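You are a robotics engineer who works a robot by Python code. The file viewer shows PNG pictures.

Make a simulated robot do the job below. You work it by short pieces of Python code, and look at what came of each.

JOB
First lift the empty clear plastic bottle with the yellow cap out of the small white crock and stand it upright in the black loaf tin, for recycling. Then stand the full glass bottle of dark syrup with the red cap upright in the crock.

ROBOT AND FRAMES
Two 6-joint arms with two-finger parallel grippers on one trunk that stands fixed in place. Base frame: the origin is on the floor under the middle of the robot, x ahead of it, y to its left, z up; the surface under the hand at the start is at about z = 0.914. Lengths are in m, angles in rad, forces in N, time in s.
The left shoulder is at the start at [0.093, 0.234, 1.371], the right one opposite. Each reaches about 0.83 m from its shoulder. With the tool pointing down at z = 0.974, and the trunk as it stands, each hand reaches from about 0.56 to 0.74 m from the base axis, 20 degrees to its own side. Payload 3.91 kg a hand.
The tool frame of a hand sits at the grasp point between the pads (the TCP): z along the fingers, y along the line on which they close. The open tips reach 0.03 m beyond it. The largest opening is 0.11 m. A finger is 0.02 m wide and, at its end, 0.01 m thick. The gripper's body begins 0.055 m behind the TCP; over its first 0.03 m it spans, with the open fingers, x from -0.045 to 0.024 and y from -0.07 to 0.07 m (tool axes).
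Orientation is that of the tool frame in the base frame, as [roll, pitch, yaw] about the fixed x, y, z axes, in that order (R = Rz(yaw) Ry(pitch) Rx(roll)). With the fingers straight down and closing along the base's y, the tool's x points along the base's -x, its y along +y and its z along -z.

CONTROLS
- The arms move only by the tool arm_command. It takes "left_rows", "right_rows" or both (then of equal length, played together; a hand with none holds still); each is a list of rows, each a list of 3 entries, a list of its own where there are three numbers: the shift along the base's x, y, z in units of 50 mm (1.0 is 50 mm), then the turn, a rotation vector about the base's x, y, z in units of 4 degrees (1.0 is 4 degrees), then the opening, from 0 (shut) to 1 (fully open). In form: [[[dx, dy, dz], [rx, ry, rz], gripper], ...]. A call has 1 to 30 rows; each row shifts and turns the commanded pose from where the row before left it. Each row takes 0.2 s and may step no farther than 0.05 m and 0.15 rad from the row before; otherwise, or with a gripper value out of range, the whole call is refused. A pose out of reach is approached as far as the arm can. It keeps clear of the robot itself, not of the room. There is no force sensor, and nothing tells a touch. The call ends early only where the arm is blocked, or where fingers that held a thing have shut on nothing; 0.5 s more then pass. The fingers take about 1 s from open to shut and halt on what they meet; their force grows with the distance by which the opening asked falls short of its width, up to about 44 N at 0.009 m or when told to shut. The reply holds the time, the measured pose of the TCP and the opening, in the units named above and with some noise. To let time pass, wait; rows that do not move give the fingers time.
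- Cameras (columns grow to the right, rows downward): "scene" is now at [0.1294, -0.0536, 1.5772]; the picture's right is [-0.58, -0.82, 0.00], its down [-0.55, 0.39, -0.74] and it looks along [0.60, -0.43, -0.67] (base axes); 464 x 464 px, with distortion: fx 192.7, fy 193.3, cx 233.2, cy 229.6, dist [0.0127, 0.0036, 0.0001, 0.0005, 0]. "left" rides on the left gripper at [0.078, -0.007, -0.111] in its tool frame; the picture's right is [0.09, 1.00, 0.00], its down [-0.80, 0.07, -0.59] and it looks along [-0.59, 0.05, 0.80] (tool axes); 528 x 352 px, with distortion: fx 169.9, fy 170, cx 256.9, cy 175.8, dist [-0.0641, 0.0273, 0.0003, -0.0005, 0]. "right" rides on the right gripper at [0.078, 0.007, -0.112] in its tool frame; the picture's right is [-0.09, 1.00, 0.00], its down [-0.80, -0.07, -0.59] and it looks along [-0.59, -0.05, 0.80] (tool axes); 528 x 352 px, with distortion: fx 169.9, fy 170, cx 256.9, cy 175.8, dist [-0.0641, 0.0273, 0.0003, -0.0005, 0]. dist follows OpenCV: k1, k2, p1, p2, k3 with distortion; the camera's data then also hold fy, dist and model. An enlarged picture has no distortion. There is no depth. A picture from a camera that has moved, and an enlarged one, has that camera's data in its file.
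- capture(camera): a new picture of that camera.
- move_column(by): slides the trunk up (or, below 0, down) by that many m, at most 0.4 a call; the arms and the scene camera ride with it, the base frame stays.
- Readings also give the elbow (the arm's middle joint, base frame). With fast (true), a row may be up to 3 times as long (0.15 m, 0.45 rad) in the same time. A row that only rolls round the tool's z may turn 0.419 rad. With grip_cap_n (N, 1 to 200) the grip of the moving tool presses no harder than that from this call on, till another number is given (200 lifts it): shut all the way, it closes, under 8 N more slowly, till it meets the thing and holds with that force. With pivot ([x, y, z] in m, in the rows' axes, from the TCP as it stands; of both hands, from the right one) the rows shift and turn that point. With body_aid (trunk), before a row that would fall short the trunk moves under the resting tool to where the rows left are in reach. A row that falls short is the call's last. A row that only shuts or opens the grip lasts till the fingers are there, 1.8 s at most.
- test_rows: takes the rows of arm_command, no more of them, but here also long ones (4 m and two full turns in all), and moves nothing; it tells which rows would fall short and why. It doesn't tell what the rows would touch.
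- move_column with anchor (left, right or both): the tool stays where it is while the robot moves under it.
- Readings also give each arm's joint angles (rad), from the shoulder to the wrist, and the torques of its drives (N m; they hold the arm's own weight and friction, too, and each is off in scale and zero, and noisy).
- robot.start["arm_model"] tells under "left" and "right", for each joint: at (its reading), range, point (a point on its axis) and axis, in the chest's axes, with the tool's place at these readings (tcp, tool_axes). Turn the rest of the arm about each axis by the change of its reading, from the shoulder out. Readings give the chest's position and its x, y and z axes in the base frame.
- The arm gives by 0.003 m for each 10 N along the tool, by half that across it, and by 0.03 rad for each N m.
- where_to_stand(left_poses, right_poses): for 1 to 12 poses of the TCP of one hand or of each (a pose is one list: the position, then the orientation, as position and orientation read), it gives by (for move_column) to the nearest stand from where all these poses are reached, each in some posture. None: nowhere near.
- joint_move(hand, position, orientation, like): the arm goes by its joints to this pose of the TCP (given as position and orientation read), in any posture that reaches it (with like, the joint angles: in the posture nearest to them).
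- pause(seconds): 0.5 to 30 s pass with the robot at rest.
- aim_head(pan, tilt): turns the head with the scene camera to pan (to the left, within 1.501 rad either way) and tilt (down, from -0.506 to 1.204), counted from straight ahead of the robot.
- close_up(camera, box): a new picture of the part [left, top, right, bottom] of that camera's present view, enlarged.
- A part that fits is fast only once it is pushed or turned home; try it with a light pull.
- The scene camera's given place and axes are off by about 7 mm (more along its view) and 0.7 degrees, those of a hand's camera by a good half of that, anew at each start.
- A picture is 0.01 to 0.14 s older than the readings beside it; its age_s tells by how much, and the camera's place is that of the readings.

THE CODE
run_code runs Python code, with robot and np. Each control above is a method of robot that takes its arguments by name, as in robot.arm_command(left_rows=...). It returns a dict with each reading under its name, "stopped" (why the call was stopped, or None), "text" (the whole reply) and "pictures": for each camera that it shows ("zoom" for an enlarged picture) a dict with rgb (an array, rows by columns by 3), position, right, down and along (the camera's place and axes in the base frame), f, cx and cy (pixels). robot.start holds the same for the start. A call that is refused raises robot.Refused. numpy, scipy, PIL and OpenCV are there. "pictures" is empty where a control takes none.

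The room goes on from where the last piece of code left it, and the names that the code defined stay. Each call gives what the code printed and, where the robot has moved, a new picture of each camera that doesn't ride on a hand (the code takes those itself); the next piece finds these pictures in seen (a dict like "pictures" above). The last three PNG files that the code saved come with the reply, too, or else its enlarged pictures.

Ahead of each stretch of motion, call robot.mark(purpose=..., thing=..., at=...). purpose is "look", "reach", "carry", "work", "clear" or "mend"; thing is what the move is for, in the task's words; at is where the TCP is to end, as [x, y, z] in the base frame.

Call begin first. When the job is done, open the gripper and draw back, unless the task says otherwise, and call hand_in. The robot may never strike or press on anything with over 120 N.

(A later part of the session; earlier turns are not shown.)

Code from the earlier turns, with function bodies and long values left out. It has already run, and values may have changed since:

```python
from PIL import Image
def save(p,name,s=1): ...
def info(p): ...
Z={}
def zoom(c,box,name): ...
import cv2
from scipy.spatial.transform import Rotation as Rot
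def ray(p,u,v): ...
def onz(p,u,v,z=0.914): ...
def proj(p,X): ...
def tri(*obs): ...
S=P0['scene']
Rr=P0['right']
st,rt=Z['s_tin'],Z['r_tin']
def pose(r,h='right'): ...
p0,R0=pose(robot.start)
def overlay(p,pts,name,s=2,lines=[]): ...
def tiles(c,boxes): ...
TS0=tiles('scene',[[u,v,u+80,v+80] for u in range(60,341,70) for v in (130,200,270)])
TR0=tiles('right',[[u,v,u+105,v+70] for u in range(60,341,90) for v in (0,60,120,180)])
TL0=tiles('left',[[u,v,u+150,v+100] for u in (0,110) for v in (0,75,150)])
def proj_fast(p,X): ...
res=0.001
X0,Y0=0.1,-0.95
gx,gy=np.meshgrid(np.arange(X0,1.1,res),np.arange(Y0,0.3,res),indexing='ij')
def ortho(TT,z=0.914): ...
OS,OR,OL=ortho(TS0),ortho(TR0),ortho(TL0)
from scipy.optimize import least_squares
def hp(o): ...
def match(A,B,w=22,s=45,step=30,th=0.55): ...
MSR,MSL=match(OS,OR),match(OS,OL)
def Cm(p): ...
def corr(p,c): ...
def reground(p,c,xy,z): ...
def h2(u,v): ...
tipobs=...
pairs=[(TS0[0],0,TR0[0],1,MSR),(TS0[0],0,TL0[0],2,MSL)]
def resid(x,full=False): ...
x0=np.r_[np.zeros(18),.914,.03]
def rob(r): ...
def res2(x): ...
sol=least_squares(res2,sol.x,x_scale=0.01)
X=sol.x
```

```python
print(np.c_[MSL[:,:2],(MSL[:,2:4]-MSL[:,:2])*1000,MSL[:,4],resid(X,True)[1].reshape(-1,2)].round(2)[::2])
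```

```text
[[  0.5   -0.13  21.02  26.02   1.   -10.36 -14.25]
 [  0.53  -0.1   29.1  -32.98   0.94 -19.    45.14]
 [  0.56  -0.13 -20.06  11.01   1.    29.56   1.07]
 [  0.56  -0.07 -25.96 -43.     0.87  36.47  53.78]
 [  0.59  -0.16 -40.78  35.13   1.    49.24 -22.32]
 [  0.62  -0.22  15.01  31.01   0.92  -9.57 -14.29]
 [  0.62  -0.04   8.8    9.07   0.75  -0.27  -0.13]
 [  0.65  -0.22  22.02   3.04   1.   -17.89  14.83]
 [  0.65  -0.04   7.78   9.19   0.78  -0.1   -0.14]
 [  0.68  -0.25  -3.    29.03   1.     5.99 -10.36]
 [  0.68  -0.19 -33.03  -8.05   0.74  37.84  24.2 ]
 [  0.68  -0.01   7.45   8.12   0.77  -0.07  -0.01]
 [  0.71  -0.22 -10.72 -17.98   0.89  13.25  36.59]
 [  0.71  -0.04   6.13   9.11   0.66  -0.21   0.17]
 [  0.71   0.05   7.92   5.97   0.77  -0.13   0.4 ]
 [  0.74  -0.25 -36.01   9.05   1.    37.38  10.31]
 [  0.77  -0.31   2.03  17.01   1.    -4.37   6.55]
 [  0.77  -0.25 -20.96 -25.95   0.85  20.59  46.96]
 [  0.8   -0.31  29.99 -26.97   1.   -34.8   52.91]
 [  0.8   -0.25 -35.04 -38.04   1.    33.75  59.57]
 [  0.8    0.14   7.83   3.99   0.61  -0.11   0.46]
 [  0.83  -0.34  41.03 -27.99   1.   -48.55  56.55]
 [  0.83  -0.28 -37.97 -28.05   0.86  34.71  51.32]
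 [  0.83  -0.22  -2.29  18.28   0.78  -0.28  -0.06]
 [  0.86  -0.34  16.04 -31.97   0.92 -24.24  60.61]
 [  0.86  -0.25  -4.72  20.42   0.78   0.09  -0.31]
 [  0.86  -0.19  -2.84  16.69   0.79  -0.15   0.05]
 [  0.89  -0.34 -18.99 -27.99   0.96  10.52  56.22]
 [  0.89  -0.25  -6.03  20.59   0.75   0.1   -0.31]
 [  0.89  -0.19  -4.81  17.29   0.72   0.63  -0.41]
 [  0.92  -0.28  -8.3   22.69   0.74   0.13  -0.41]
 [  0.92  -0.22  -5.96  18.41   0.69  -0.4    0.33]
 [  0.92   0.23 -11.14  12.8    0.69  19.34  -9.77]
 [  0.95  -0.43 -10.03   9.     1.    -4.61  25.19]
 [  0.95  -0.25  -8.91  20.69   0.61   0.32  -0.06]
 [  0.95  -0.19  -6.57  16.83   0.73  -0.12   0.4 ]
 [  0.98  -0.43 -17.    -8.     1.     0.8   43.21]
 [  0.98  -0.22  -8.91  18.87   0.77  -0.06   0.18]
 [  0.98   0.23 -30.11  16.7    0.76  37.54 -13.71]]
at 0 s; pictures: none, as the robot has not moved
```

```python
rr=resid(X,True)
MSR=MSR[np.abs(rr[0].reshape(-1,2)).max(1)<1.5]; MSL=MSL[np.abs(rr[1].reshape(-1,2)).max(1)<1.5]
pairs=[(TS0[0],0,TR0[0],1,MSR),(TS0[0],0,TL0[0],2,MSL)]
sol=least_squares(res2,X,x_scale=0.01); X=sol.x; CS=X[:18].reshape(3,6); ZC=X[18]; print(CS,X[18:])
cS=lambda p:corr(p,CS[0]); cR=lambda p:corr(p,CS[1]); cL=lambda p:corr(p,CS[2])
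def circ(P):
    P=np.array(P)[:,:2]; s=least_squares(lambda x:np.linalg.norm(P-x[:2],axis=1)-x[2],np.r_[P.mean(0),.03]); return s.x
sy=cS(Z['s_syr'])
print('syr base',circ([onz(sy,*h2(u,v),.916) for u,v in[(462,820),(490,843),(530,850),(575,843),(615,820),(641,790),(648,760)]]))
sc=cS(Z['s_crock2'])
print('crock base',circ([onz(sc,*h2(u,v),.916) for u,v in[(250,790),(290,812),(335,824),(385,827),(430,821),(470,805),(495,782)]]))
e=np.array([onz(cS(S),u/2,v/2) for u,v in [(160,595),(300,615),(447,643),(620,673)]]);print(e)
tt=(e[0]-e[-1]);tt/=np.linalg.norm(tt);nn=np.array([tt[1],-tt[0],0]);print(tt,nn,e@nn)
print('wall',[onz(cS(Z['s_crock']),u,v)@nn for u,v in[(0,214),(155,227)]])
p=zoom('scene',[230,90,464,324],'s_right');save(p,'a.png',2)
p=zoom('scene',[90,20,290,220],'s_cab');save(p,'b.png',2)
p=zoom('right',[0,170,200,352],'r_cab');save(p,'c.png',2)
```

```text
[[ 0.0013  0.001   0.0163 -0.0064 -0.0094  0.0161]
 [-0.0038 -0.0023  0.0015  0.0017 -0.0039  0.0011]
 [ 0.0014 -0.0016 -0.005  -0.0025 -0.0076 -0.0023]] [0.9135 0.0286]
syr base [ 0.625  -0.1089  0.0364]
crock base [ 0.6176 -0.7618  0.0508]
[[ 0.7568  0.1966  0.914 ]
 [ 0.5681  0.0027  0.914 ]
 [ 0.3778 -0.1791  0.914 ]
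 [ 0.1846 -0.3716  0.914 ]]
[0.7095 0.7047 0.    ] [ 0.7047 -0.7095  0.    ] [0.3938 0.3984 0.3933 0.3938]
wall [np.float64(1.0404015468688006), np.float64(1.041432865258451)]
s_right (464, 464, 3) {'position': [0.1294, -0.0536, 1.5772], 'right': [-0.5766, -0.817, 0.0012], 'down': [-0.5499, 0.387, -0.7402], 'along': [0.6042, -0.4275, -0.6724], 'f': 385.5, 'cx': 10.1, 'cy': 276.3, 'age_s': 0.028}
s_cab (464, 464, 3) {'position': [0.1294, -0.0536, 1.5772], 'right': [-0.5766, -0.817, 0.0012], 'down': [-0.5499, 0.387, -0.7402], 'along': [0.6042, -0.4275, -0.6724], 'f': 449.4, 'cx': 331.6, 'cy': 481.9, 'age_s': 0.028}
r_cab (354, 528, 3) {'position': [0.279, -0.3957, 1.4256], 'right': [0.0862, 0.9963, 0.0018], 'down': [0.8021, -0.0705, 0.5931], 'along': [0.591, -0.0497, -0.8051], 'f': 318.9, 'cx': 559.1, 'cy': 11.2, 'age_s': 0.029}
at 0 s; pictures: b.png, r_cab.png, c.png
```

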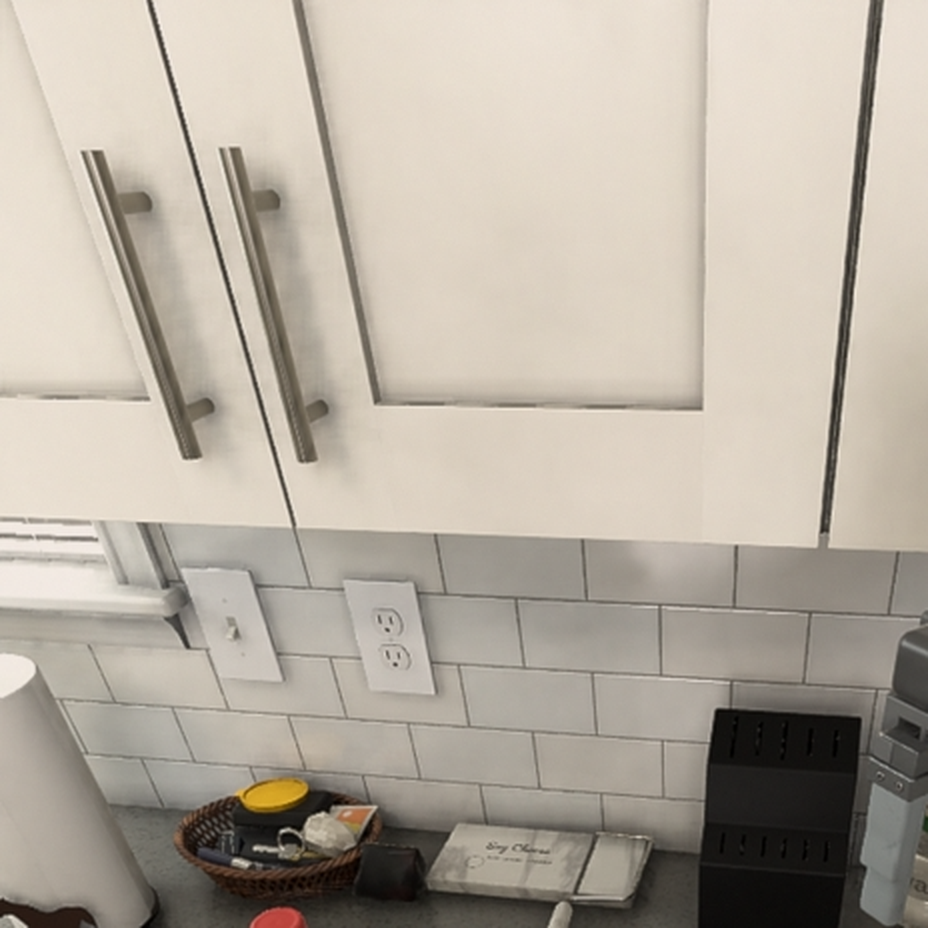

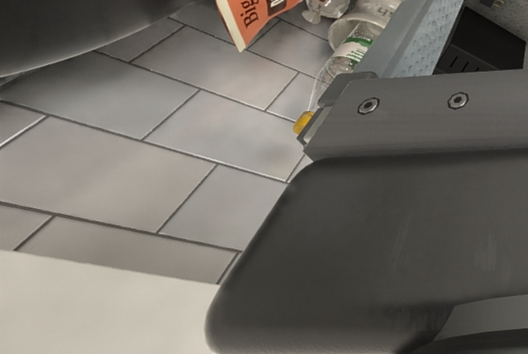

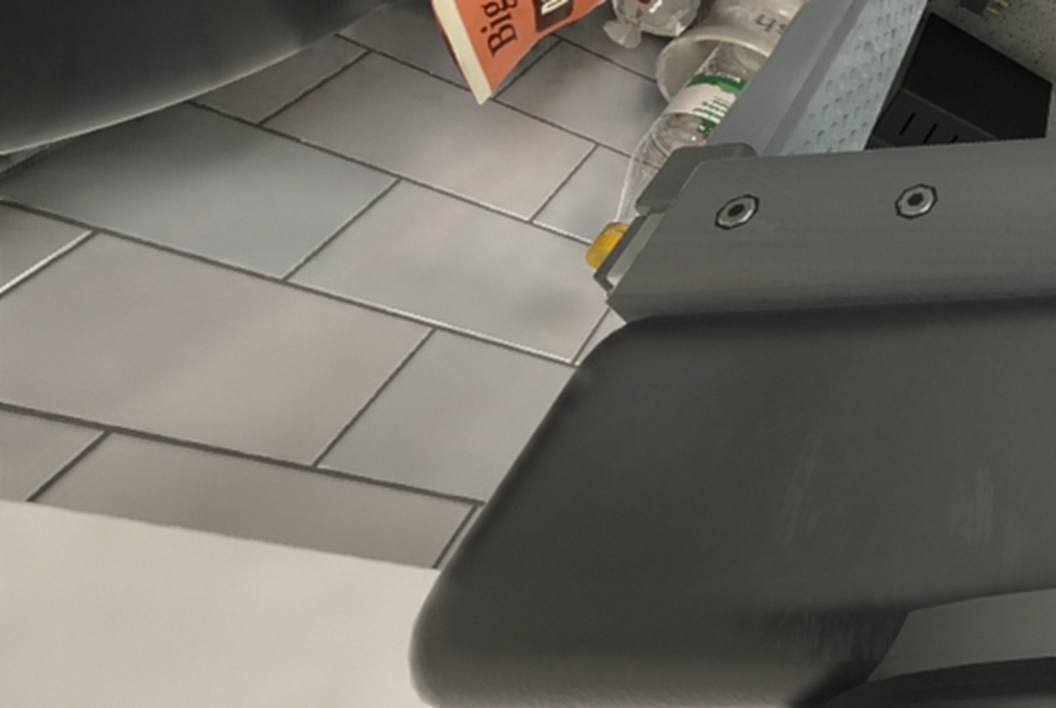

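```python
nn=np.array([1,-1,0])/2**.5; tt=np.array([1,1,0])/2**.5
W=np.stack([nn,tt,[0,0,1]])   # base->wall frame (n,t,z)
o1,d1=ray(cS(Z['s_cab']),*h2(830,548)); o2,d2=ray(cR(Z['r_cab']),*h2(430,568))
o1,d1,o2,d2=[(W@v)[[0,2]] for v in(o1,d1,o2,d2)]
s=np.linalg.solve(np.c_[d1,-d2],o2-o1);print('cab edge n,z',o1+s[0]*d1)
def onaxis(p,u,v,xy):
    o,d=ray(p,u,v); s=((np.array(xy)-o[:2])@d[:2])/(d[:2]@d[:2]); P=o+s*d
    return round(P[2]-.914,4), round(float(np.cross(np.r_[d[:2]/np.linalg.norm(d[:2]),0],np.r_[P[:2]-xy,0])[2]),4)
SY=np.array([.625,-.109])
for nme,uv in dict(captop=(310,164),capL=(251,182),capR=(370,150),capbotL=(276,243),capbotR=(392,212),neckL=(338,372),neckR=(432,340),shL=(320,510),shR=(552,455),baseL=(460,812),baseR=(648,760)).items(): print(nme,onaxis(sy,*h2(*uv),SY))
CK=np.array([.6176,-.7618]);print('crock ntz',W@np.r_[CK,0],'syr',W@np.r_[SY,0])
for h in(.085,.09,.095,.1,.105):
    print(h,circ([onz(sc,*h2(u,v),.914+h) for u,v in[(302,570),(360,592),(440,600),(520,590),(580,560),(608,510),(590,462),(540,422)]]), circ([onz(cR(Z['r_crock2']),*h2(u,v),.914+h) for u,v in[(688,212),(630,187),(560,177),(505,188),(472,225),(472,270),(495,305)]]))
for nme,uv in dict(captop=(350,615),capbot=(385,545),sh=(450,370)).items(): print(nme,onaxis(cR(Z['r_crock2']),*h2(*uv),CK))
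for nme,uv in dict(L=(347,330),R=(557,345),L2=(323,470),R2=(520,485)).items(): print(nme,onaxis(sc,*h2(*uv),CK))
a,b=cS(Z['s_crock']),cR(Z['r_crock'])
P,e=tri((a,356,135),(b,65,167));print('bag top far',W@P,e)
P,e=tri((a,437,221),(cR(Rr),77,140));print('bag top near',W@P,e)
print('bag base',[W@onz(a,*uv) for uv in[(293,300),(335,362),(355,367)]])
print('block base',[W@onz(a,*uv) for uv in[(23,291),(135,302)]])
def onn(p,u,v,n):
    o,d=ray(p,u,v); return W@(o+d*(n-o@nn)/(d@nn))
print('block top',[onn(a,*uv,n) for uv,n in[((146,228),.865),((155,143),.93),((158,102),1.0)]])
for A,B in [((401,153),(58,143)),((183,352),(441,64)),((52,232),(450,261)),((268,63),(124,318)),((261,136),(153,262))]:
    print(tri((cS(st),*A),(cR(Z['r_tin']),*B)))
print([onz(cR(Z['r_tin']),*b,.917) for b in [(116,148),(402,90),(412,217),(153,262)]])
save(Z['s_right'],'a.png',2)
```

```text
cab edge n,z [0.7271 1.3786]
captop (np.float64(0.2992), 0.0006)
capL (np.float64(0.3), 0.0164)
capR (np.float64(0.2978), -0.0154)
capbotL (np.float64(0.2775), 0.0167)
capbotR (np.float64(0.2747), -0.0151)
neckL (np.float64(0.2244), 0.0151)
neckR (np.float64(0.2234), -0.013)
shL (np.float64(0.1751), 0.0357)
shR (np.float64(0.1602), -0.0353)
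baseL (np.float64(0.003), 0.0362)
baseR (np.float64(-0.0169), -0.0327)
crock ntz [ 0.9754 -0.102   0.    ] syr [0.519  0.3649 0.    ]
0.085 [ 0.6349 -0.7837  0.0647] [ 0.632  -0.7777  0.0642]
0.09 [ 0.6305 -0.7773  0.0642] [ 0.6278 -0.7733  0.0634]
0.095 [ 0.6261 -0.7709  0.0636] [ 0.6237 -0.7688  0.0627]
0.1 [ 0.6217 -0.7645  0.063 ] [ 0.6195 -0.7643  0.0619]
0.105 [ 0.6173 -0.7582  0.0625] [ 0.6153 -0.7599  0.0611]
captop (np.float64(0.2707), -0.0081)
capbot (np.float64(0.2453), -0.0124)
sh (np.float64(0.1753), -0.0315)
L (np.float64(0.1542), 0.0281)
R (np.float64(0.1611), -0.0331)
L2 (np.float64(0.1028), 0.0265)
R2 (np.float64(0.1104), -0.0332)
bag top far [ 0.9389 -0.2126  1.1363] [0.0003, 0.0003]
bag top near [ 0.8209 -0.2784  1.1103] [0.0006, 0.0006]
bag base [array([ 0.9082, -0.1961,  0.914 ]), array([ 0.8032, -0.2312,  0.914 ]), array([ 0.7984, -0.2528,  0.914 ])]
block base [array([0.8746, 0.1497, 0.914 ]), array([0.8745, 0.004 , 0.914 ])]
block top [array([0.865 , 0.0047, 1.0391]), array([0.93  , 0.0045, 1.1138]), array([1.    , 0.0036, 1.1298])]
(array([ 0.3452, -0.5654,  0.9822]), [0.0004, 0.0004])
(array([ 0.3236, -0.327 ,  0.9856]), [0.0001, 0.0001])
(array([ 0.4427, -0.3168,  0.9824]), [0.001, 0.001])
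(array([ 0.4651, -0.5544,  0.9832]), [0.0001, 0.0001])
(array([ 0.4464, -0.541 ,  0.9204]), [0.0004, 0.0004])
[array([ 0.3626, -0.5489,  0.917 ]), array([ 0.3441, -0.342 ,  0.917 ]), array([ 0.431 , -0.3348,  0.917 ]), array([ 0.448 , -0.5419,  0.917 ])]
at 0 s; pictures: a.png
```

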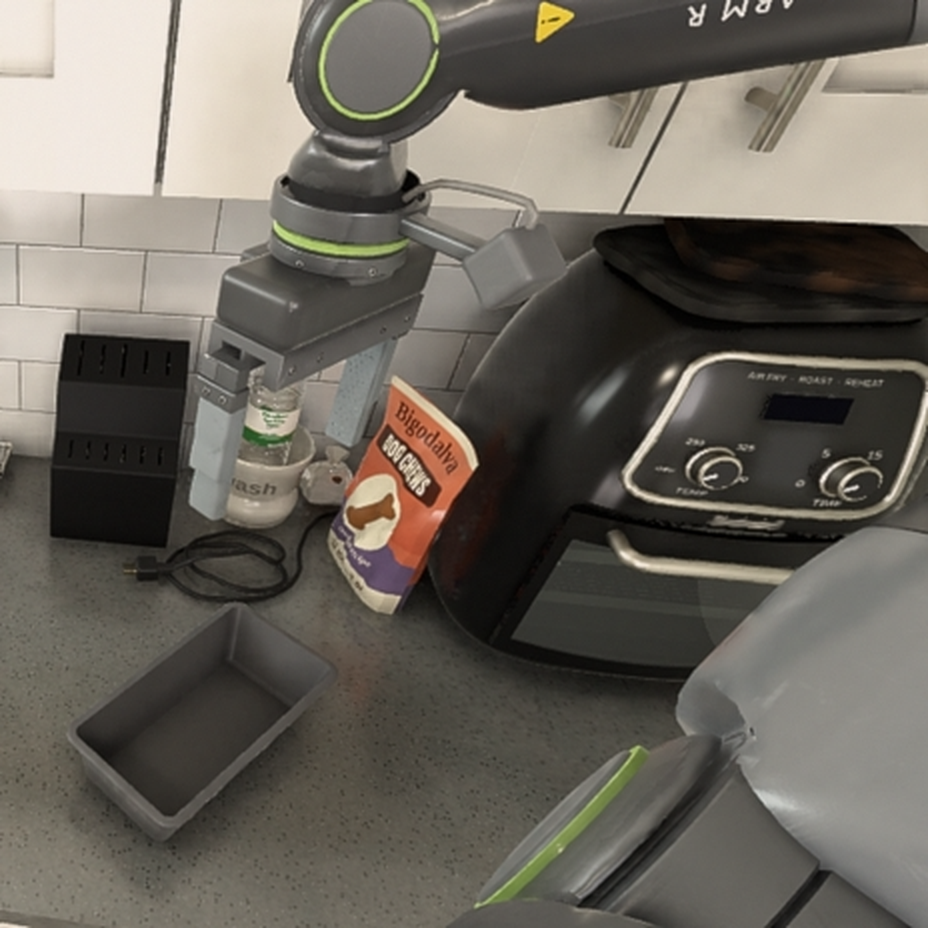

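```python
AM=robot.start['arm_model']['right']
at=np.array(AM['at']);rng=np.array(AM['range']);PT=np.array(AM['point']);AX=np.array(AM['axis'])
CH=np.array(robot.start['chest position']);CA=np.array(robot.start['chest axes']).T
def fk(q,dz=0,full=False):
    R=np.eye(3);t=np.zeros(3);pts=[]
    for i in range(7):
        pts.append(R@PT[i]+t)
        if i==2: continue
        Ri=Rot.from_rotvec(AX[i]/np.linalg.norm(AX[i])*(q[i]-at[i])).as_matrix()
        t=t+R@(PT[i]-Ri@PT[i]);R=R@Ri
    c=CH+[0,0,dz]
    p=CA@(R@np.array(AM['tcp'])+t)+c; Rt=CA@R@np.array(AM['tool_axes']).T
    return (p,Rt,np.array(pts)@CA.T+c) if full else (p,Rt)
print(fk(at,full=True),p0,R0)
I6=[0,1,3,4,5,6]
def ik(p,R,q0,dz=0):
    def f(x):
        q=np.zeros(7);q[I6]=x;a,B=fk(q,dz);return np.r_[a-p,0.2*Rot.from_matrix(B@R.T).as_rotvec()]
    s=least_squares(f,np.clip(np.array(q0)[I6],rng[I6,0]+1e-4,rng[I6,1]-1e-4),bounds=(rng[I6,0],rng[I6,1]),max_nfev=60)
    q=np.zeros(7);q[I6]=s.x;return q,np.linalg.norm(s.fun)
def allik(p,R,dz=0,N=14):
    g=np.random.default_rng(0);out=[]
    for i in range(N):
        q,e=ik(p,R,g.uniform(rng[:,0],rng[:,1]),dz)
        if e<1e-3 and not any(np.abs(q-o).max()<.05 for o in out): out.append(q)
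    return out
def ori(yaw,pitch,up=True):
    y,pt=np.radians([yaw,pitch]); z=np.array([np.cos(y)*np.cos(pt),np.sin(y)*np.cos(pt),-np.sin(pt)])
    yy=np.array([np.sin(y),-np.cos(y),0])*(1 if up else -1); return np.stack([np.cross(yy,z),yy,z],1)
TIN=np.array([.396,-.442])
import time;t0=time.time()
for nme,xy,h,yaw in[('crock',CK,.155,-45),('tin',TIN,.155,-45),('syr',SY,.15,0)]:
    for dz in(0,-.12):
        for q in allik(np.r_[xy,.914+h],ori(yaw,18),dz,10): print(nme,dz,q.round(2),'elbow',fk(q,dz,True)[2][3].round(2))
print(time.time()-t0)
```

```text
(array([ 0.3508, -0.4002,  1.3149]), array([[-1.    , -0.0012,  0.003 ],
       [-0.0012,  1.    , -0.0003],
       [-0.003 , -0.0003, -1.    ]]), array([[ 0.0801, -0.1643,  1.3644],
       [ 0.0813, -0.2342,  1.3644],
       [ 0.0788, -0.3196,  1.4256],
       [ 0.0927, -0.5182,  1.5696],
       [ 0.1822, -0.4896,  1.556 ],
       [ 0.3502, -0.4001,  1.5049],
       [ 0.3504, -0.4001,  1.4499]])) [ 0.3561 -0.4019  1.3135] [[-1.     -0.0016 -0.    ]
 [-0.0016  1.      0.0026]
 [ 0.      0.0026 -1.    ]]
crock 0 [ 0.5   0.85  0.    0.7  -0.19 -0.33 -2.13] elbow [ 0.25 -0.48  1.18]
crock -0.12 [ 0.48  1.01  0.    1.02  0.14 -0.63 -2.35] elbow [ 0.22 -0.52  1.1 ]
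tin 0 [-0.3   0.35  0.    2.25 -0.64 -1.14 -2.14] elbow [-0.01 -0.35  1.05]
syr 0 [ 0.21 -0.33  0.    1.71  2.79  0.65  0.01] elbow [ 0.16 -0.12  1.04]
1.1563241481781006
at 0 s; pictures: none, as the robot has not moved
```

```python
rng_true=rng.copy(); rng=rng.copy(); rng[6]=[-7,7]; rng[1,0]=-.8
for dz in(0,-.08,-.16):
  for pitch in(5,15,25):
    q,e=ik(np.r_[CK,.914+.155],ori(-45,pitch),[.5,.85,0,.7,-.2,-.33,-2.1],dz);print('dz',dz,'pitch',pitch,'crock',q.round(2),round(e,3),end='  ')
    q,e=ik(np.r_[CK,.914+.28],ori(-45,pitch),q,dz);print('up',q.round(2),round(e,3))
    for yaw in(-10,0,15,30):
        q,e=ik(np.r_[SY,.914+.15],ori(yaw,pitch),[.2,-.3,0,1.7,-.35,-.65,-3.1],dz);print('    ',yaw,q.round(2),round(e,3),fk(q,dz,True)[2][3].round(2))
```

```text
dz 0 pitch 5 crock [ 0.51  0.79  0.    0.58 -1.39 -0.28 -0.98] 0.0  up [ 0.43  0.97  0.    1.01 -0.33 -0.47 -1.93] 0.0
     -10 [ 0.17 -0.4   0.    1.58 -1.1  -0.34 -2.45] 0.0 [ 0.15 -0.1   1.05]
     0 [ 0.16 -0.32  0.    1.63 -0.39 -0.3  -3.08] 0.0 [ 0.15 -0.12  1.04]
     15 [ 0.17 -0.18  0.    1.66  0.44 -0.41 -3.74] 0.0 [ 0.16 -0.17  1.03]
     30 [ 0.22 -0.03  0.    1.62  0.94 -0.58 -4.07] 0.0 [ 0.18 -0.22  1.03]
dz 0 pitch 15 crock [ 0.5   0.84  0.    0.69 -0.4  -0.3  -1.93] 0.0  up [ 0.47  1.01  0.    1.03  0.06 -0.6  -2.28] 0.0
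     -10 [ 0.21 -0.41  0.    1.65 -0.77 -0.57 -2.78] 0.0 [ 0.16 -0.09  1.05]
     0 [ 0.19 -0.33  0.    1.7  -0.35 -0.57 -3.13] 0.0 [ 0.16 -0.12  1.04]
     15 [ 0.21 -0.19  0.    1.72  0.19 -0.66 -3.51] 0.0 [ 0.17 -0.17  1.03]
     30 [ 0.25 -0.03  0.    1.68  0.64 -0.77 -3.79] 0.0 [ 0.19 -0.22  1.03]
dz 0 pitch 25 crock [ 0.53  0.87  0.    0.7   0.13 -0.44 -2.43] 0.0  up [ 0.54  1.03  0.    0.99  0.32 -0.75 -2.51] 0.0
     -10 [ 0.27 -0.4   0.    1.68 -0.65 -0.82 -2.89] 0.0 [ 0.18 -0.09  1.06]
     0 [ 0.26 -0.33  0.    1.73 -0.35 -0.84 -3.13] 0.0 [ 0.18 -0.12  1.05]
     15 [ 0.27 -0.18  0.    1.76  0.08 -0.91 -3.4 ] 0.0 [ 0.19 -0.17  1.04]
     30 [ 0.31 -0.04  0.    1.72  0.47 -0.98 -3.63] 0.0 [ 0.21 -0.22  1.04]
dz -0.08 pitch 5 crock [ 0.44  0.91  0.    0.9  -0.55 -0.39 -1.75] 0.0  up [ 0.48  1.08  0.    1.13 -0.07 -0.59 -2.14] 0.0
     -10 [ 0.23 -0.46  0.    1.77 -0.77 -0.51 -2.88] 0.0 [ 0.16 -0.08  0.98]
     0 [ 0.23 -0.37  0.    1.83 -0.31 -0.54 -3.22] 0.0 [ 0.17 -0.11  0.97]
     15 [ 0.24 -0.2   0.    1.85  0.23 -0.65 -3.52] 0.0 [ 0.18 -0.16  0.96]
     30 [ 0.29 -0.02  0.    1.81  0.69 -0.75 -3.74] 0.0 [ 0.2  -0.22  0.95]
dz -0.08 pitch 15 crock [ 0.46  0.95  0.    0.94 -0.05 -0.5  -2.21] 0.0  up [ 0.53  1.11  0.    1.11  0.22 -0.74 -2.39] 0.0
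     -10 [ 0.3  -0.46  0.    1.82 -0.67 -0.78 -2.98] 0.0 [ 0.18 -0.07  0.99]
     0 [ 0.29 -0.36  0.    1.87 -0.34 -0.82 -3.2 ] 0.0 [ 0.19 -0.1   0.98]
     15 [ 0.31 -0.19  0.    1.9   0.1  -0.91 -3.4 ] 0.0 [ 0.2  -0.16  0.96]
     30 [ 0.35 -0.01  0.    1.86  0.52 -0.97 -3.57] 0.0 [ 0.22 -0.22  0.96]
dz -0.08 pitch 25 crock [ 0.51  0.98  0.    0.92  0.25 -0.65 -2.48] 0.0  up [ 0.63  1.12  0.    1.05  0.4  -0.9  -2.58] 0.0
     -10 [ 0.38 -0.43  0.    1.83 -0.62 -1.05 -3.  ] 0.0 [ 0.21 -0.08  0.99]
     0 [ 0.37 -0.34  0.    1.88 -0.36 -1.09 -3.16] 0.0 [ 0.21 -0.11  0.98]
     15 [ 0.39 -0.18  0.    1.91  0.03 -1.16 -3.33] 0.0 [ 0.23 -0.17  0.97]
     30 [ 0.42 -0.01  0.    1.87  0.41 -1.2  -3.47] 0.0 [ 0.24 -0.22  0.97]
dz -0.16 pitch 5 crock [ 0.45  1.02  0.    1.07 -0.2  -0.53 -2.03] 0.0  up [ 0.58  1.17  0.    1.16  0.12 -0.7  -2.31] 0.0
     -10 [ 0.36 -0.49  0.    1.91 -0.68 -0.74 -3.05] 0.0 [ 0.2  -0.06  0.92]
     0 [ 0.36 -0.38  0.    1.97 -0.34 -0.8  -3.24] 0.0 [ 0.2  -0.1   0.91]
     15 [ 0.38 -0.18  0.    1.99  0.11 -0.9  -3.38] 0.0 [ 0.22 -0.16  0.89]
     30 [ 0.41  0.02  0.    1.95  0.55 -0.93 -3.49] 0.0 [ 0.24 -0.23  0.89]
dz -0.16 pitch 15 crock [ 0.49  1.05  0.    1.08  0.14 -0.66 -2.33] 0.0  up [ 0.66  1.18  0.    1.12  0.33 -0.86 -2.52] 0.0
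     -10 [ 0.45 -0.46  0.    1.93 -0.65 -1.02 -3.07] 0.0 [ 0.22 -0.07  0.93]
     0 [ 0.45 -0.36  0.    1.99 -0.37 -1.08 -3.2 ] 0.0 [ 0.23 -0.1   0.91]
     15 [ 0.46 -0.16  0.    2.01  0.05 -1.16 -3.3 ] 0.0 [ 0.25 -0.17  0.9 ]
     30 [ 0.49  0.03  0.    1.97  0.46 -1.17 -3.39] 0.0 [ 0.27 -0.23  0.9 ]
dz -0.16 pitch 25 crock [ 0.57  1.08  0.    1.03  0.36 -0.82 -2.54] 0.0  up [ 0.78  1.17  0.    1.03  0.45 -1.02 -2.69] 0.0
     -10 [ 0.56 -0.41  0.    1.92 -0.62 -1.3  -3.05] 0.0 [ 0.25 -0.08  0.94]
     0 [ 0.55 -0.31  0.    1.97 -0.37 -1.35 -3.16] 0.0 [ 0.26 -0.11  0.93]
     15 [ 0.56 -0.13  0.    2.    0.02 -1.41 -3.24] 0.0 [ 0.28 -0.17  0.92]
     30 [ 0.58  0.05  0.    1.96  0.41 -1.4  -3.32] 0.0 [ 0.29 -0.23  0.92]
at 0 s; pictures: none, as the robot has not moved
```

```python
rng=rng_true.copy()
PIT=24
def od(yaw,pitch=None): return ori(yaw,PIT if pitch is None else pitch,False)
def wp(n,t,z): return W.T@np.array([n,t,z])
HP=np.array([[x,y,.03] for x in(-.01,.01) for y in(-.065,.065)]+[[x,y,z] for x in(-.045,.024) for y in(-.075,.075) for z in(-.055,-.11)]+[[.11,y,z] for y in(-.02,.03) for z in(-.1,-.16)])
for n,t,z in[(.68,-.1,1.14),(.76,-.1,1.11)]:
    q1,e=ik(wp(n,t,z),od(-45),[0,.5,0,2,-.3,-1,.8]);print(q1,e)
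    for s in np.linspace(0,1,11):
        p,R,J=fk(at+(q1-at)*s,0,True);H=(HP@R.T+p)@W.T
        print(round(s,1),(W@p).round(2),'hand n max',H[:,0].max().round(2),'t',H[:,1].min().round(2),H[:,1].max().round(2),'z',H[:,2].min().round(2),H[:,2].max().round(2),'elbow',(W@J[3]).round(2),'wrist',(W@J[5]).round(2))
print('fryer base',[(W@onz(cS(Z['s_right']),*h2(*uv))).round(3) for uv in[(435,590),(480,650),(560,675),(670,680)]])
```

```text
[-0.3242  1.1792  0.      2.2227 -0.0608 -1.3123  1.4894] 8.783870972988568e-14
0.0 [ 0.53 -0.03  1.31] hand n max 0.62 t -0.13 0.05 z 1.28 1.47 elbow [ 0.43 -0.3   1.57] wrist [ 0.53 -0.04  1.5 ]
0.1 [0.52 0.02 1.3 ] hand n max 0.6 t -0.09 0.09 z 1.25 1.46 elbow [ 0.45 -0.31  1.54] wrist [ 0.54 -0.04  1.48]
0.2 [0.52 0.06 1.29] hand n max 0.6 t -0.07 0.13 z 1.23 1.47 elbow [ 0.46 -0.32  1.51] wrist [ 0.55 -0.05  1.45]
0.3 [0.53 0.1  1.3 ] hand n max 0.63 t -0.04 0.15 z 1.25 1.48 elbow [ 0.47 -0.33  1.47] wrist [ 0.55 -0.06  1.42]
0.4 [0.56 0.11 1.32] hand n max 0.64 t -0.01 0.15 z 1.29 1.48 elbow [ 0.48 -0.34  1.44] wrist [ 0.55 -0.06  1.38]
0.5 [0.59 0.11 1.32] hand n max 0.66 t -0.04 0.16 z 1.26 1.46 elbow [ 0.48 -0.35  1.4 ] wrist [ 0.55 -0.07  1.35]
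0.6 [0.63 0.09 1.32] hand n max 0.69 t -0.1 0.14 z 1.23 1.4 elbow [ 0.47 -0.35  1.37] wrist [ 0.55 -0.08  1.32]
0.7 [0.67 0.06 1.29] hand n max 0.7 t -0.13 0.09 z 1.22 1.37 elbow [ 0.46 -0.36  1.33] wrist [ 0.54 -0.08  1.3 ]
0.8 [0.69 0.01 1.25] hand n max 0.75 t -0.16 0.06 z 1.17 1.35 elbow [ 0.45 -0.37  1.3 ] wrist [ 0.53 -0.09  1.27]
0.9 [ 0.7  -0.04  1.2 ] hand n max 0.75 t -0.15 0.03 z 1.11 1.29 elbow [ 0.43 -0.37  1.27] wrist [ 0.52 -0.1   1.24]
1.0 [ 0.68 -0.1   1.14] hand n max 0.71 t -0.18 -0.02 z 1.08 1.23 elbow [ 0.41 -0.37  1.24] wrist [ 0.51 -0.1   1.22]
[-0.1611  1.0652  0.      1.9033 -0.0427 -1.09    1.3257] 7.298190869036269e-12
0.0 [ 0.53 -0.03  1.31] hand n max 0.62 t -0.13 0.05 z 1.28 1.47 elbow [ 0.43 -0.3   1.57] wrist [ 0.53 -0.04  1.5 ]
0.1 [0.53 0.02 1.3 ] hand n max 0.61 t -0.09 0.09 z 1.25 1.46 elbow [ 0.45 -0.31  1.54] wrist [ 0.55 -0.04  1.48]
0.2 [0.54 0.06 1.31] hand n max 0.62 t -0.07 0.13 z 1.24 1.48 elbow [ 0.46 -0.32  1.5 ] wrist [ 0.56 -0.05  1.46]
0.3 [0.56 0.09 1.32] hand n max 0.66 t -0.05 0.15 z 1.26 1.5 elbow [ 0.47 -0.33  1.46] wrist [ 0.58 -0.06  1.43]
0.4 [0.6  0.11 1.34] hand n max 0.68 t -0.01 0.14 z 1.3 1.5 elbow [ 0.48 -0.34  1.42] wrist [ 0.59 -0.07  1.4 ]
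0.5 [0.64 0.1  1.34] hand n max 0.71 t -0.06 0.15 z 1.28 1.47 elbow [ 0.48 -0.34  1.38] wrist [ 0.6  -0.08  1.37]
0.6 [0.69 0.08 1.33] hand n max 0.75 t -0.11 0.13 z 1.24 1.41 elbow [ 0.48 -0.35  1.34] wrist [ 0.6  -0.09  1.33]
0.7 [0.74 0.04 1.3 ] hand n max 0.77 t -0.15 0.07 z 1.22 1.38 elbow [ 0.47 -0.35  1.31] wrist [ 0.6  -0.09  1.3 ]
0.8 [ 0.77 -0.    1.25] hand n max 0.82 t -0.17 0.05 z 1.17 1.34 elbow [ 0.46 -0.35  1.27] wrist [ 0.6  -0.1   1.26]
0.9 [ 0.78 -0.05  1.19] hand n max 0.83 t -0.16 0.02 z 1.1 1.28 elbow [ 0.44 -0.35  1.23] wrist [ 0.6  -0.1   1.22]
1.0 [ 0.76 -0.1   1.11] hand n max 0.79 t -0.18 -0.02 z 1.05 1.2 elbow [ 0.42 -0.34  1.19] wrist [ 0.59 -0.1   1.19]
fryer base [array([ 0.846, -0.308,  0.914]), array([ 0.758, -0.335,  0.914]), array([ 0.735, -0.408,  0.914]), array([ 0.745, -0.518,  0.914])]
at 0 s; pictures: none, as the robot has not moved
```

```python
pa=wp(.66,-.102,1.11); Ra=od(-45)
q1,e=ik(pa,Ra,[-.3,1.1,0,2.2,0,-1.3,1.4]);print(q1,e)
robot.mark(purpose='reach',thing='empty clear plastic bottle with the yellow cap',at=[float(CK[0]),float(CK[1]),1.06])
r=robot.joint_move(hand='right',position=pa.tolist(),orientation=Rot.from_matrix(Ra).as_euler('xyz').tolist(),like=q1.tolist())
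print(r['text']); last=r
def snap(c='right',name='a.png'):
    p=robot.capture(camera=c)['pictures'][c]; save(p,name,2); return p
R1=snap(); r1=r
p,R=pose(r);print(p-pa,Rot.from_matrix(R@Ra.T).as_rotvec())
```

```text
[-0.3594  1.0292  0.      2.2288 -0.1771 -1.2871  1.4191] 6.893295275712799e-09
t: 5.8
left_position: [0.6404, 0.2342, 1.0698]
left_orientation: [3.141, -0.002, -3.141]
left_finger_gap: 0.1101
left_joint angles: [0.848, 0.197, 0.0, 1.183, 0.237, -2.011, 0.143]
left_joint torques: [18.2, 2.97, -0.13, 5.06, 0.34, -0.01, -0.2]
left_elbow: [0.3702, 0.2683, 1.1543]
right_position: [0.3941, -0.5391, 1.1108]
right_orientation: [3.141, 1.153, 2.361]
right_finger_gap: 0.1099
right_joint angles: [-0.375, 1.044, 0.0, 2.246, -0.182, -1.29, 1.436]
right_joint torques: [2.71, 10.42, 0.61, 3.45, -0.85, 0.1, 0.13]
right_elbow: [0.0028, -0.5341, 1.2001]
trunk travel left (down, up): [-0.86, 0.08]
chest position: [0.0039, -0.0027, 1.3639]
chest axes: [[1.0, 0.0, -0.0034], [0.0, 1.0, 0.0013], [0.0034, -0.0013, 1.0]]
head pan, tilt: [-0.614, 0.733]
[-0.0005 -0.0003  0.0008] [-0.0006 -0.0009  0.0053]
at 6 s; pictures: scene, a.png
```

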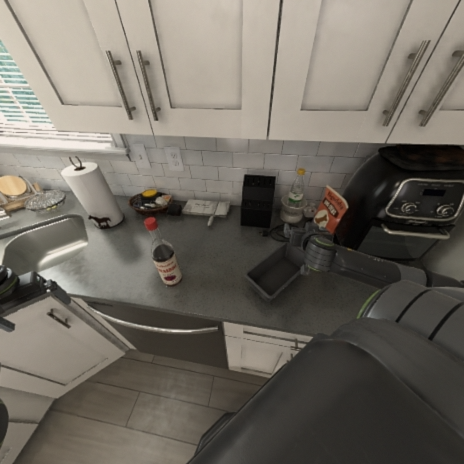

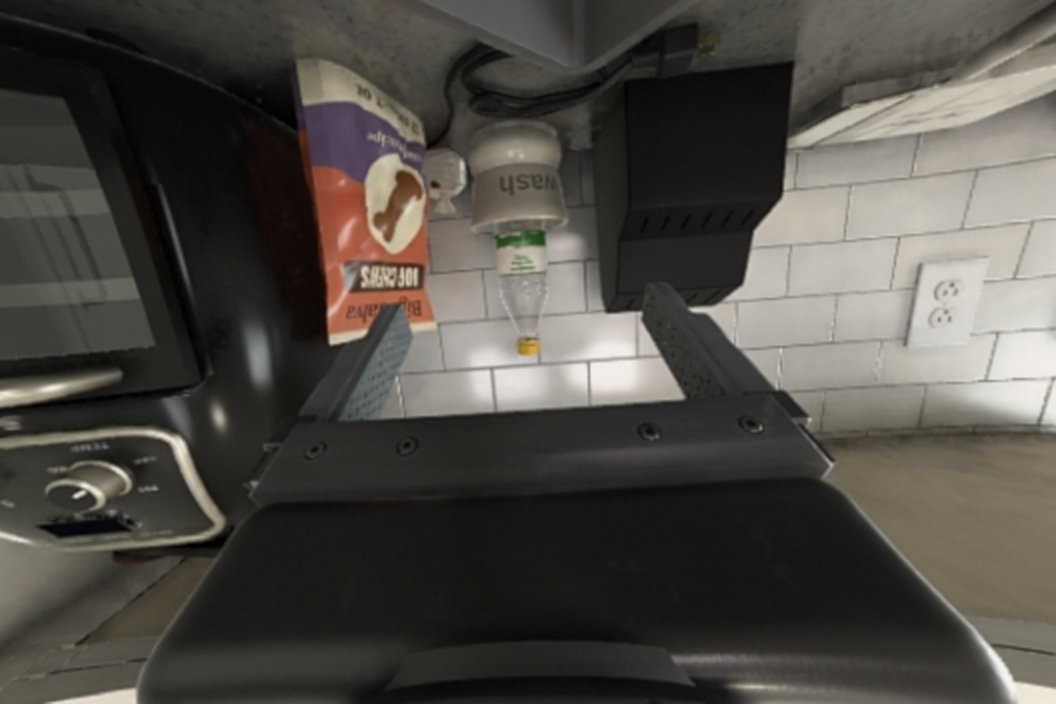

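```python
p=zoom('scene',[262,160,332,230],'s1');save(p,'s1.png',2)
p=zoom('right',[205,55,315,130],'r1a');save(p,'r1a.png',2)
p=zoom('right',[205,110,315,185],'r1b');save(p,'r1b.png',2)
```

```text
s1 (464, 464, 3) {'position': [0.1287, -0.0538, 1.5762], 'right': [-0.5768, -0.8169, 0.0009], 'down': [-0.5495, 0.3872, -0.7404], 'along': [0.6045, -0.4275, -0.6722], 'f': 1283.2, 'cx': -191.4, 'cy': 461.2, 'age_s': 0.053}
r1a (354, 528, 3) {'position': [0.304, -0.4409, 1.0829], 'right': [0.7271, 0.6821, 0.0788], 'down': [-0.2037, 0.1047, 0.9734], 'along': [0.6556, -0.7238, 0.215], 'f': 765.0, 'cx': 249.1, 'cy': 561.2, 'age_s': 0.021}
r1b (354, 528, 3) {'position': [0.304, -0.4409, 1.0829], 'right': [0.7271, 0.6821, 0.0788], 'down': [-0.2037, 0.1047, 0.9734], 'along': [0.6556, -0.7238, 0.215], 'f': 791.0, 'cx': 248.8, 'cy': 310.9, 'age_s': 0.021}
at 6 s; pictures: s1.png, r1a.png, r1b.png
```

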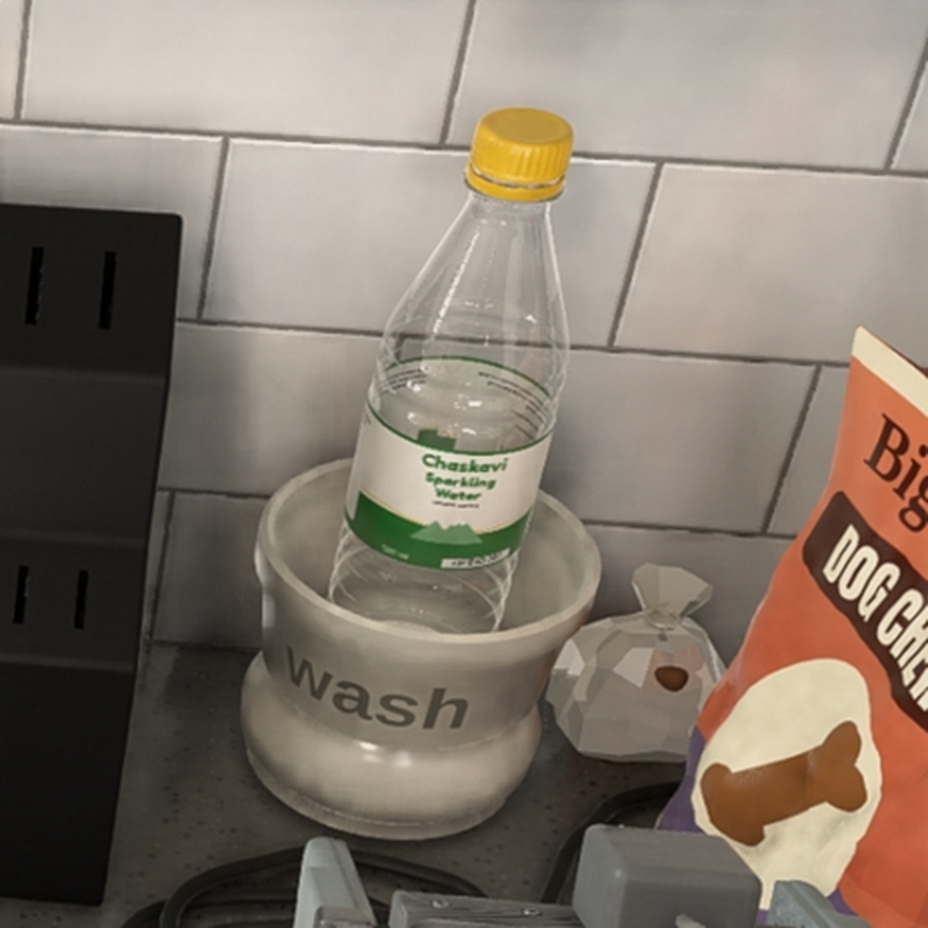

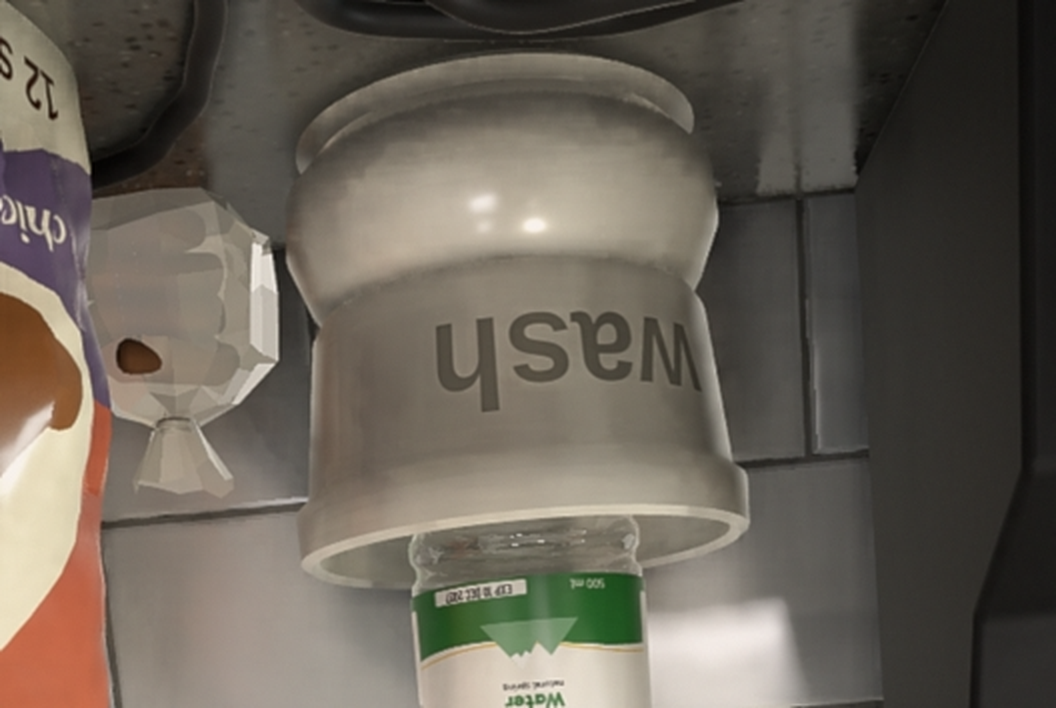

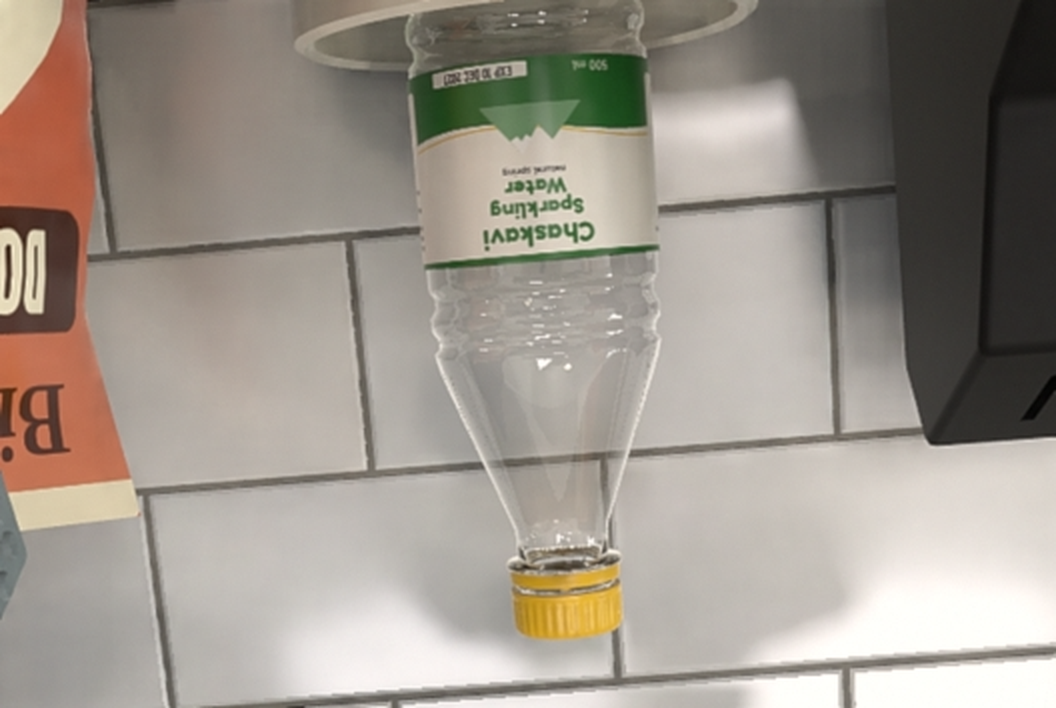

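```python
s1,ra,rb=cS(Z['s1']),cR(Z['r1a']),cR(Z['r1b'])
for nme,a,b in[('cap',(521,148),(rb,567,608)),('Chask k',(470,463),(rb,535,236)),('h top',(439,687),(ra,490,411)),('tile',(612,348),(rb,371,470)),('tile2',(203,320),(rb,837,435)),('bag',(859,326),(rb,139,516)),('tile3',(818,366),(rb,145,493))]:
    P,e=tri((s1,*h2(*a)),(b[0],*h2(*b[1:])));print(nme,P,W@P,e)
rimS=[(257,535),(270,497),(305,472),(345,459),(545,493),(580,520),(601,562),(590,597),(550,624),(490,641),(420,643),(350,627),(295,598),(265,565)]
rimR=[(301,560),(320,540),(380,521),(470,507),(560,503),(650,503),(720,508),(748,522),(730,541),(680,558),(400,588),(340,585),(310,574)]
def fitrim(obs,x0):
    def f(x):
        a=np.linspace(0,2*np.pi,1440);C=np.c_[x[0]+x[3]*np.cos(a),x[1]+x[3]*np.sin(a),np.full_like(a,x[2])];r=[]
        for p,L in obs:
            uv=proj(p,C).astype(np.float32)
            r+=[cv2.pointPolygonTest(uv,tuple(map(float,h2(*q))),True) for q in L]
        return np.array(r)
    s=least_squares(f,x0,diff_step=1e-3,x_scale=.01);return s.x,np.abs(s.fun).mean()
x,e=fitrim([(s1,rimS),(ra,rimR)],[.618,-.762,1.016,.062]);print(x,W@x[:3],e)
CK=x[:2];RIMZ=x[2]
for nme,uv in dict(labLo1=(411,80),labLo2=(648,60),labHi1=(426,268),labHi2=(660,250),sh1=(438,360),sh2=(660,342),top=(568,635)).items(): print(nme,onaxis(rb,*h2(*uv),CK))
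for nme,uv in dict(w1=(318,328),w2=(698,290),b1=(297,160),b2=(693,120)).items(): print(nme,onaxis(ra,*h2(*uv),CK))
```

```text
cap [ 0.616  -0.7613  1.1748] [ 0.9739 -0.1027  1.1748] [0.0014, 0.0014]
Chask k [ 0.595  -0.7428  1.0712] [ 0.946  -0.1045  1.0712] [0.0006, 0.0006]
h top [ 0.575  -0.7281  0.9925] [ 0.9214 -0.1083  0.9925] [0.0012, 0.0012]
tile [ 0.5591 -0.7639  1.1256] [ 0.9355 -0.1448  1.1256] [0.007, 0.007]
tile2 [ 0.6569 -0.682   1.1242] [ 0.9468 -0.0177  1.1242] [0.013, 0.013]
bag [ 0.5145 -0.818   1.135 ] [ 0.9423 -0.2146  1.135 ] [0.001, 0.001]
tile3 [ 0.5114 -0.8015  1.1271] [ 0.9284 -0.2051  1.1271] [0.0041, 0.0041]
[ 0.6177 -0.7625  1.0164  0.0626] [ 0.9759 -0.1024  1.0164] 1.735553745244009
labLo1 (np.float64(0.1136), -0.0332)
labLo2 (np.float64(0.1138), 0.0305)
labHi1 (np.float64(0.1629), -0.0336)
labHi2 (np.float64(0.1633), 0.0308)
sh1 (np.float64(0.1881), -0.0325)
sh2 (np.float64(0.188), 0.0294)
top (np.float64(0.2696), -0.002)
w1 (np.float64(0.0437), -0.0524)
w2 (np.float64(0.0433), 0.0491)
b1 (np.float64(0.0033), -0.0536)
b2 (np.float64(0.0032), 0.0499)
at 6 s; pictures: none, as the robot has not moved
```

```python
cmd=[pa.copy(),Ra.copy()]
def ease(N,a=.25):
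    t=(np.arange(N)+.5)/N; v=np.minimum(1,np.minimum(t,1-t)/a); v=np.sin(v*np.pi/2); s=np.cumsum(v); return s/s[-1]
def path(way,N,blend=0.03,a=.25):
    # way: rows of [x,y,z,yaw,pitch]; rounded corners, eased in time
    way=np.array(way,float); sc=np.array([1,1,1,.003,.003]); pts=[way[0]]
    for i in range(1,len(way)-1):
        A,B,C=way[i-1:i+2]; la,lc=np.linalg.norm((A-B)*sc),np.linalg.norm((C-B)*sc)
        b=blend[i-1] if np.ndim(blend) else blend
        P,Q=B+(A-B)*min(.5,b/la),B+(C-B)*min(.5,b/lc)
        pts+=[(1-u)**2*P+2*u*(1-u)*B+u*u*Q for u in np.linspace(0,1,15)]
    pts=np.array(pts+[way[-1]]); L=np.r_[0,np.cumsum(np.linalg.norm(np.diff(pts,axis=0)*sc,axis=1))]
    o=np.stack([np.interp(ease(N,a)*L[-1],L,pts[:,k]) for k in range(5)],1)
    return [(x[:3],od(x[3],x[4])) for x in o]
def torows(poses,g,start=None):
    p,R=start or cmd; g=np.broadcast_to(g,len(poses)); rows=[]
    for (q,Q),gi in zip(poses,g):
        rows.append([((q-p)/.05).tolist(),(np.degrees(Rot.from_matrix(Q@R.T).as_rotvec())/4).tolist(),float(gi)]); p,R=q,Q
    return rows
def go(poses,g,**k):
    global last
    r=robot.arm_command(right_rows=torows(poses,g),**k); last=r; cmd[0],cmd[1]=poses[-1][0].copy(),poses[-1][1].copy()
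    p,R=pose(r); print('stopped',r['stopped'],'t',r['t'],'p',p,'err',p-cmd[0],Rot.from_matrix(R@cmd[1].T).as_rotvec(),'gap',r['right_finger_gap'],'q',r['right_joint angles'],'tq',r['right_joint torques'],'chest',r['chest position']); return r
def simq(poses,q=None,every=3):
    q=np.array(last['right_joint angles']) if q is None else q
    for i,(p,R) in enumerate(poses):
        q,e=ik(p,R,q)
        if i%every==0 or i==len(poses)-1: print(i,(W@p).round(3),q.round(2),round(e,4),'elbow',fk(q,0,True)[2][3].round(2))
    return q
PB=np.array([.617,-.7622]); ZG=1.059
A1=path([[*pa,-45,PIT],[*PB,ZG,-45,PIT]],14)
q=simq(A1)
def w5(n,t,z,yaw=-45): return [*wp(n,t,z),yaw,PIT]
A2=path([[*PB,ZG,-45,PIT],[*PB,ZG+.135,-45,PIT],[*TIN,ZG+.115,-45,PIT],[*TIN,ZG+.01,-45,PIT]],26,blend=[.035,.05],a=.15)
q=simq(A2,q)
print(robot.test_rows(right_rows=torows(A1[3::4]+A1[-1:]+A2,1))['text'])
```

```text
0 [ 0.666 -0.102  1.109] [-0.35  1.03  0.    2.21 -0.17 -1.27  1.42] 0.0 elbow [ 0.01 -0.53  1.19]
3 [ 0.735 -0.102  1.098] [-0.22  1.03  0.    1.97 -0.1  -1.11  1.36] 0.0 elbow [ 0.04 -0.53  1.19]
6 [ 0.818 -0.102  1.084] [-0.03  0.98  0.    1.64 -0.04 -0.92  1.21] 0.0 elbow [ 0.09 -0.53  1.17]
9 [ 0.9   -0.103  1.071] [ 0.21  0.92  0.    1.23  0.01 -0.69  1.01] 0.0 elbow [ 0.16 -0.51  1.16]
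12 [ 0.969 -0.103  1.06 ] [ 0.5   0.86  0.    0.73  0.06 -0.43  0.78] 0.0 elbow [ 0.24 -0.49  1.18]
13 [ 0.975 -0.103  1.059] [ 0.53  0.86  0.    0.67  0.07 -0.39  0.75] 0.0 elbow [ 0.25 -0.49  1.19]
0 [ 0.975 -0.103  1.064] [ 0.53  0.86  0.    0.69  0.08 -0.41  0.75] 0.0 elbow [ 0.25 -0.49  1.19]
3 [ 0.975 -0.103  1.126] [ 0.5   0.95  0.    0.88  0.2  -0.58  0.7 ] 0.0 elbow [ 0.24 -0.51  1.2 ]
6 [ 0.952 -0.098  1.192] [ 0.44  1.05  0.    1.15  0.27 -0.8   0.75] 0.0 elbow [ 0.21 -0.53  1.22]
9 [ 0.876 -0.085  1.189] [ 0.21  1.12  0.    1.54  0.21 -1.    1.01] 0.0 elbow [ 0.15 -0.55  1.22]
12 [ 0.8   -0.071  1.185] [ 0.05  1.15  0.    1.86  0.14 -1.19  1.19] 0.0 elbow [ 0.11 -0.55  1.22]
15 [ 0.725 -0.057  1.181] [-0.05  1.12  0.    2.13  0.06 -1.39  1.27] 0.0 elbow [ 0.09 -0.55  1.21]
18 [ 0.649 -0.043  1.177] [-0.08  0.95  0.    2.37 -0.08 -1.6   1.18] 0.0 elbow [ 0.08 -0.52  1.16]
21 [ 0.593 -0.033  1.136] [-0.17  0.58  0.    2.44 -0.36 -1.55  0.94] 0.0 elbow [ 0.04 -0.43  1.07]
24 [ 0.593 -0.033  1.074] [-0.26  0.42  0.    2.3  -0.49 -1.3   0.95] 0.0 elbow [ 0.01 -0.38  1.05]
25 [ 0.593 -0.033  1.069] [-0.27  0.41  0.    2.29 -0.5  -1.28  0.96] 0.0 elbow [ 0.   -0.37  1.05]
every row is in reach
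at 6 s; pictures: scene
```

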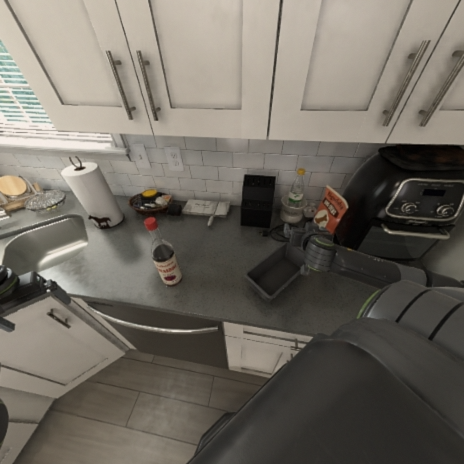

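```python
r=go(A1,1.0)
R2=snap()
p=zoom('scene',[262,160,332,230],'s2');save(p,'s2.png',2)
```

```text
stopped None t 9.1 p [ 0.6184 -0.7613  1.0587] err [ 0.0014  0.0009 -0.0003] [-0.0013 -0.0016  0.0003] gap 0.1099 q [0.497, 0.866, 0.0, 0.737, 0.065, -0.426, 0.785] tq [14.0, 13.79, 0.69, 4.11, -0.33, 0.5, 0.12] chest [0.0057, -0.0015, 1.3648]
s2 (464, 464, 3) {'position': [0.1304, -0.0545, 1.5761], 'right': [-0.5768, -0.8169, 0.0011], 'down': [-0.5503, 0.3875, -0.7396], 'along': [0.6037, -0.4272, -0.6731], 'f': 1283.2, 'cx': -191.4, 'cy': 461.2, 'age_s': 0.033}
at 9 s; pictures: scene, a.png, s2.png
```

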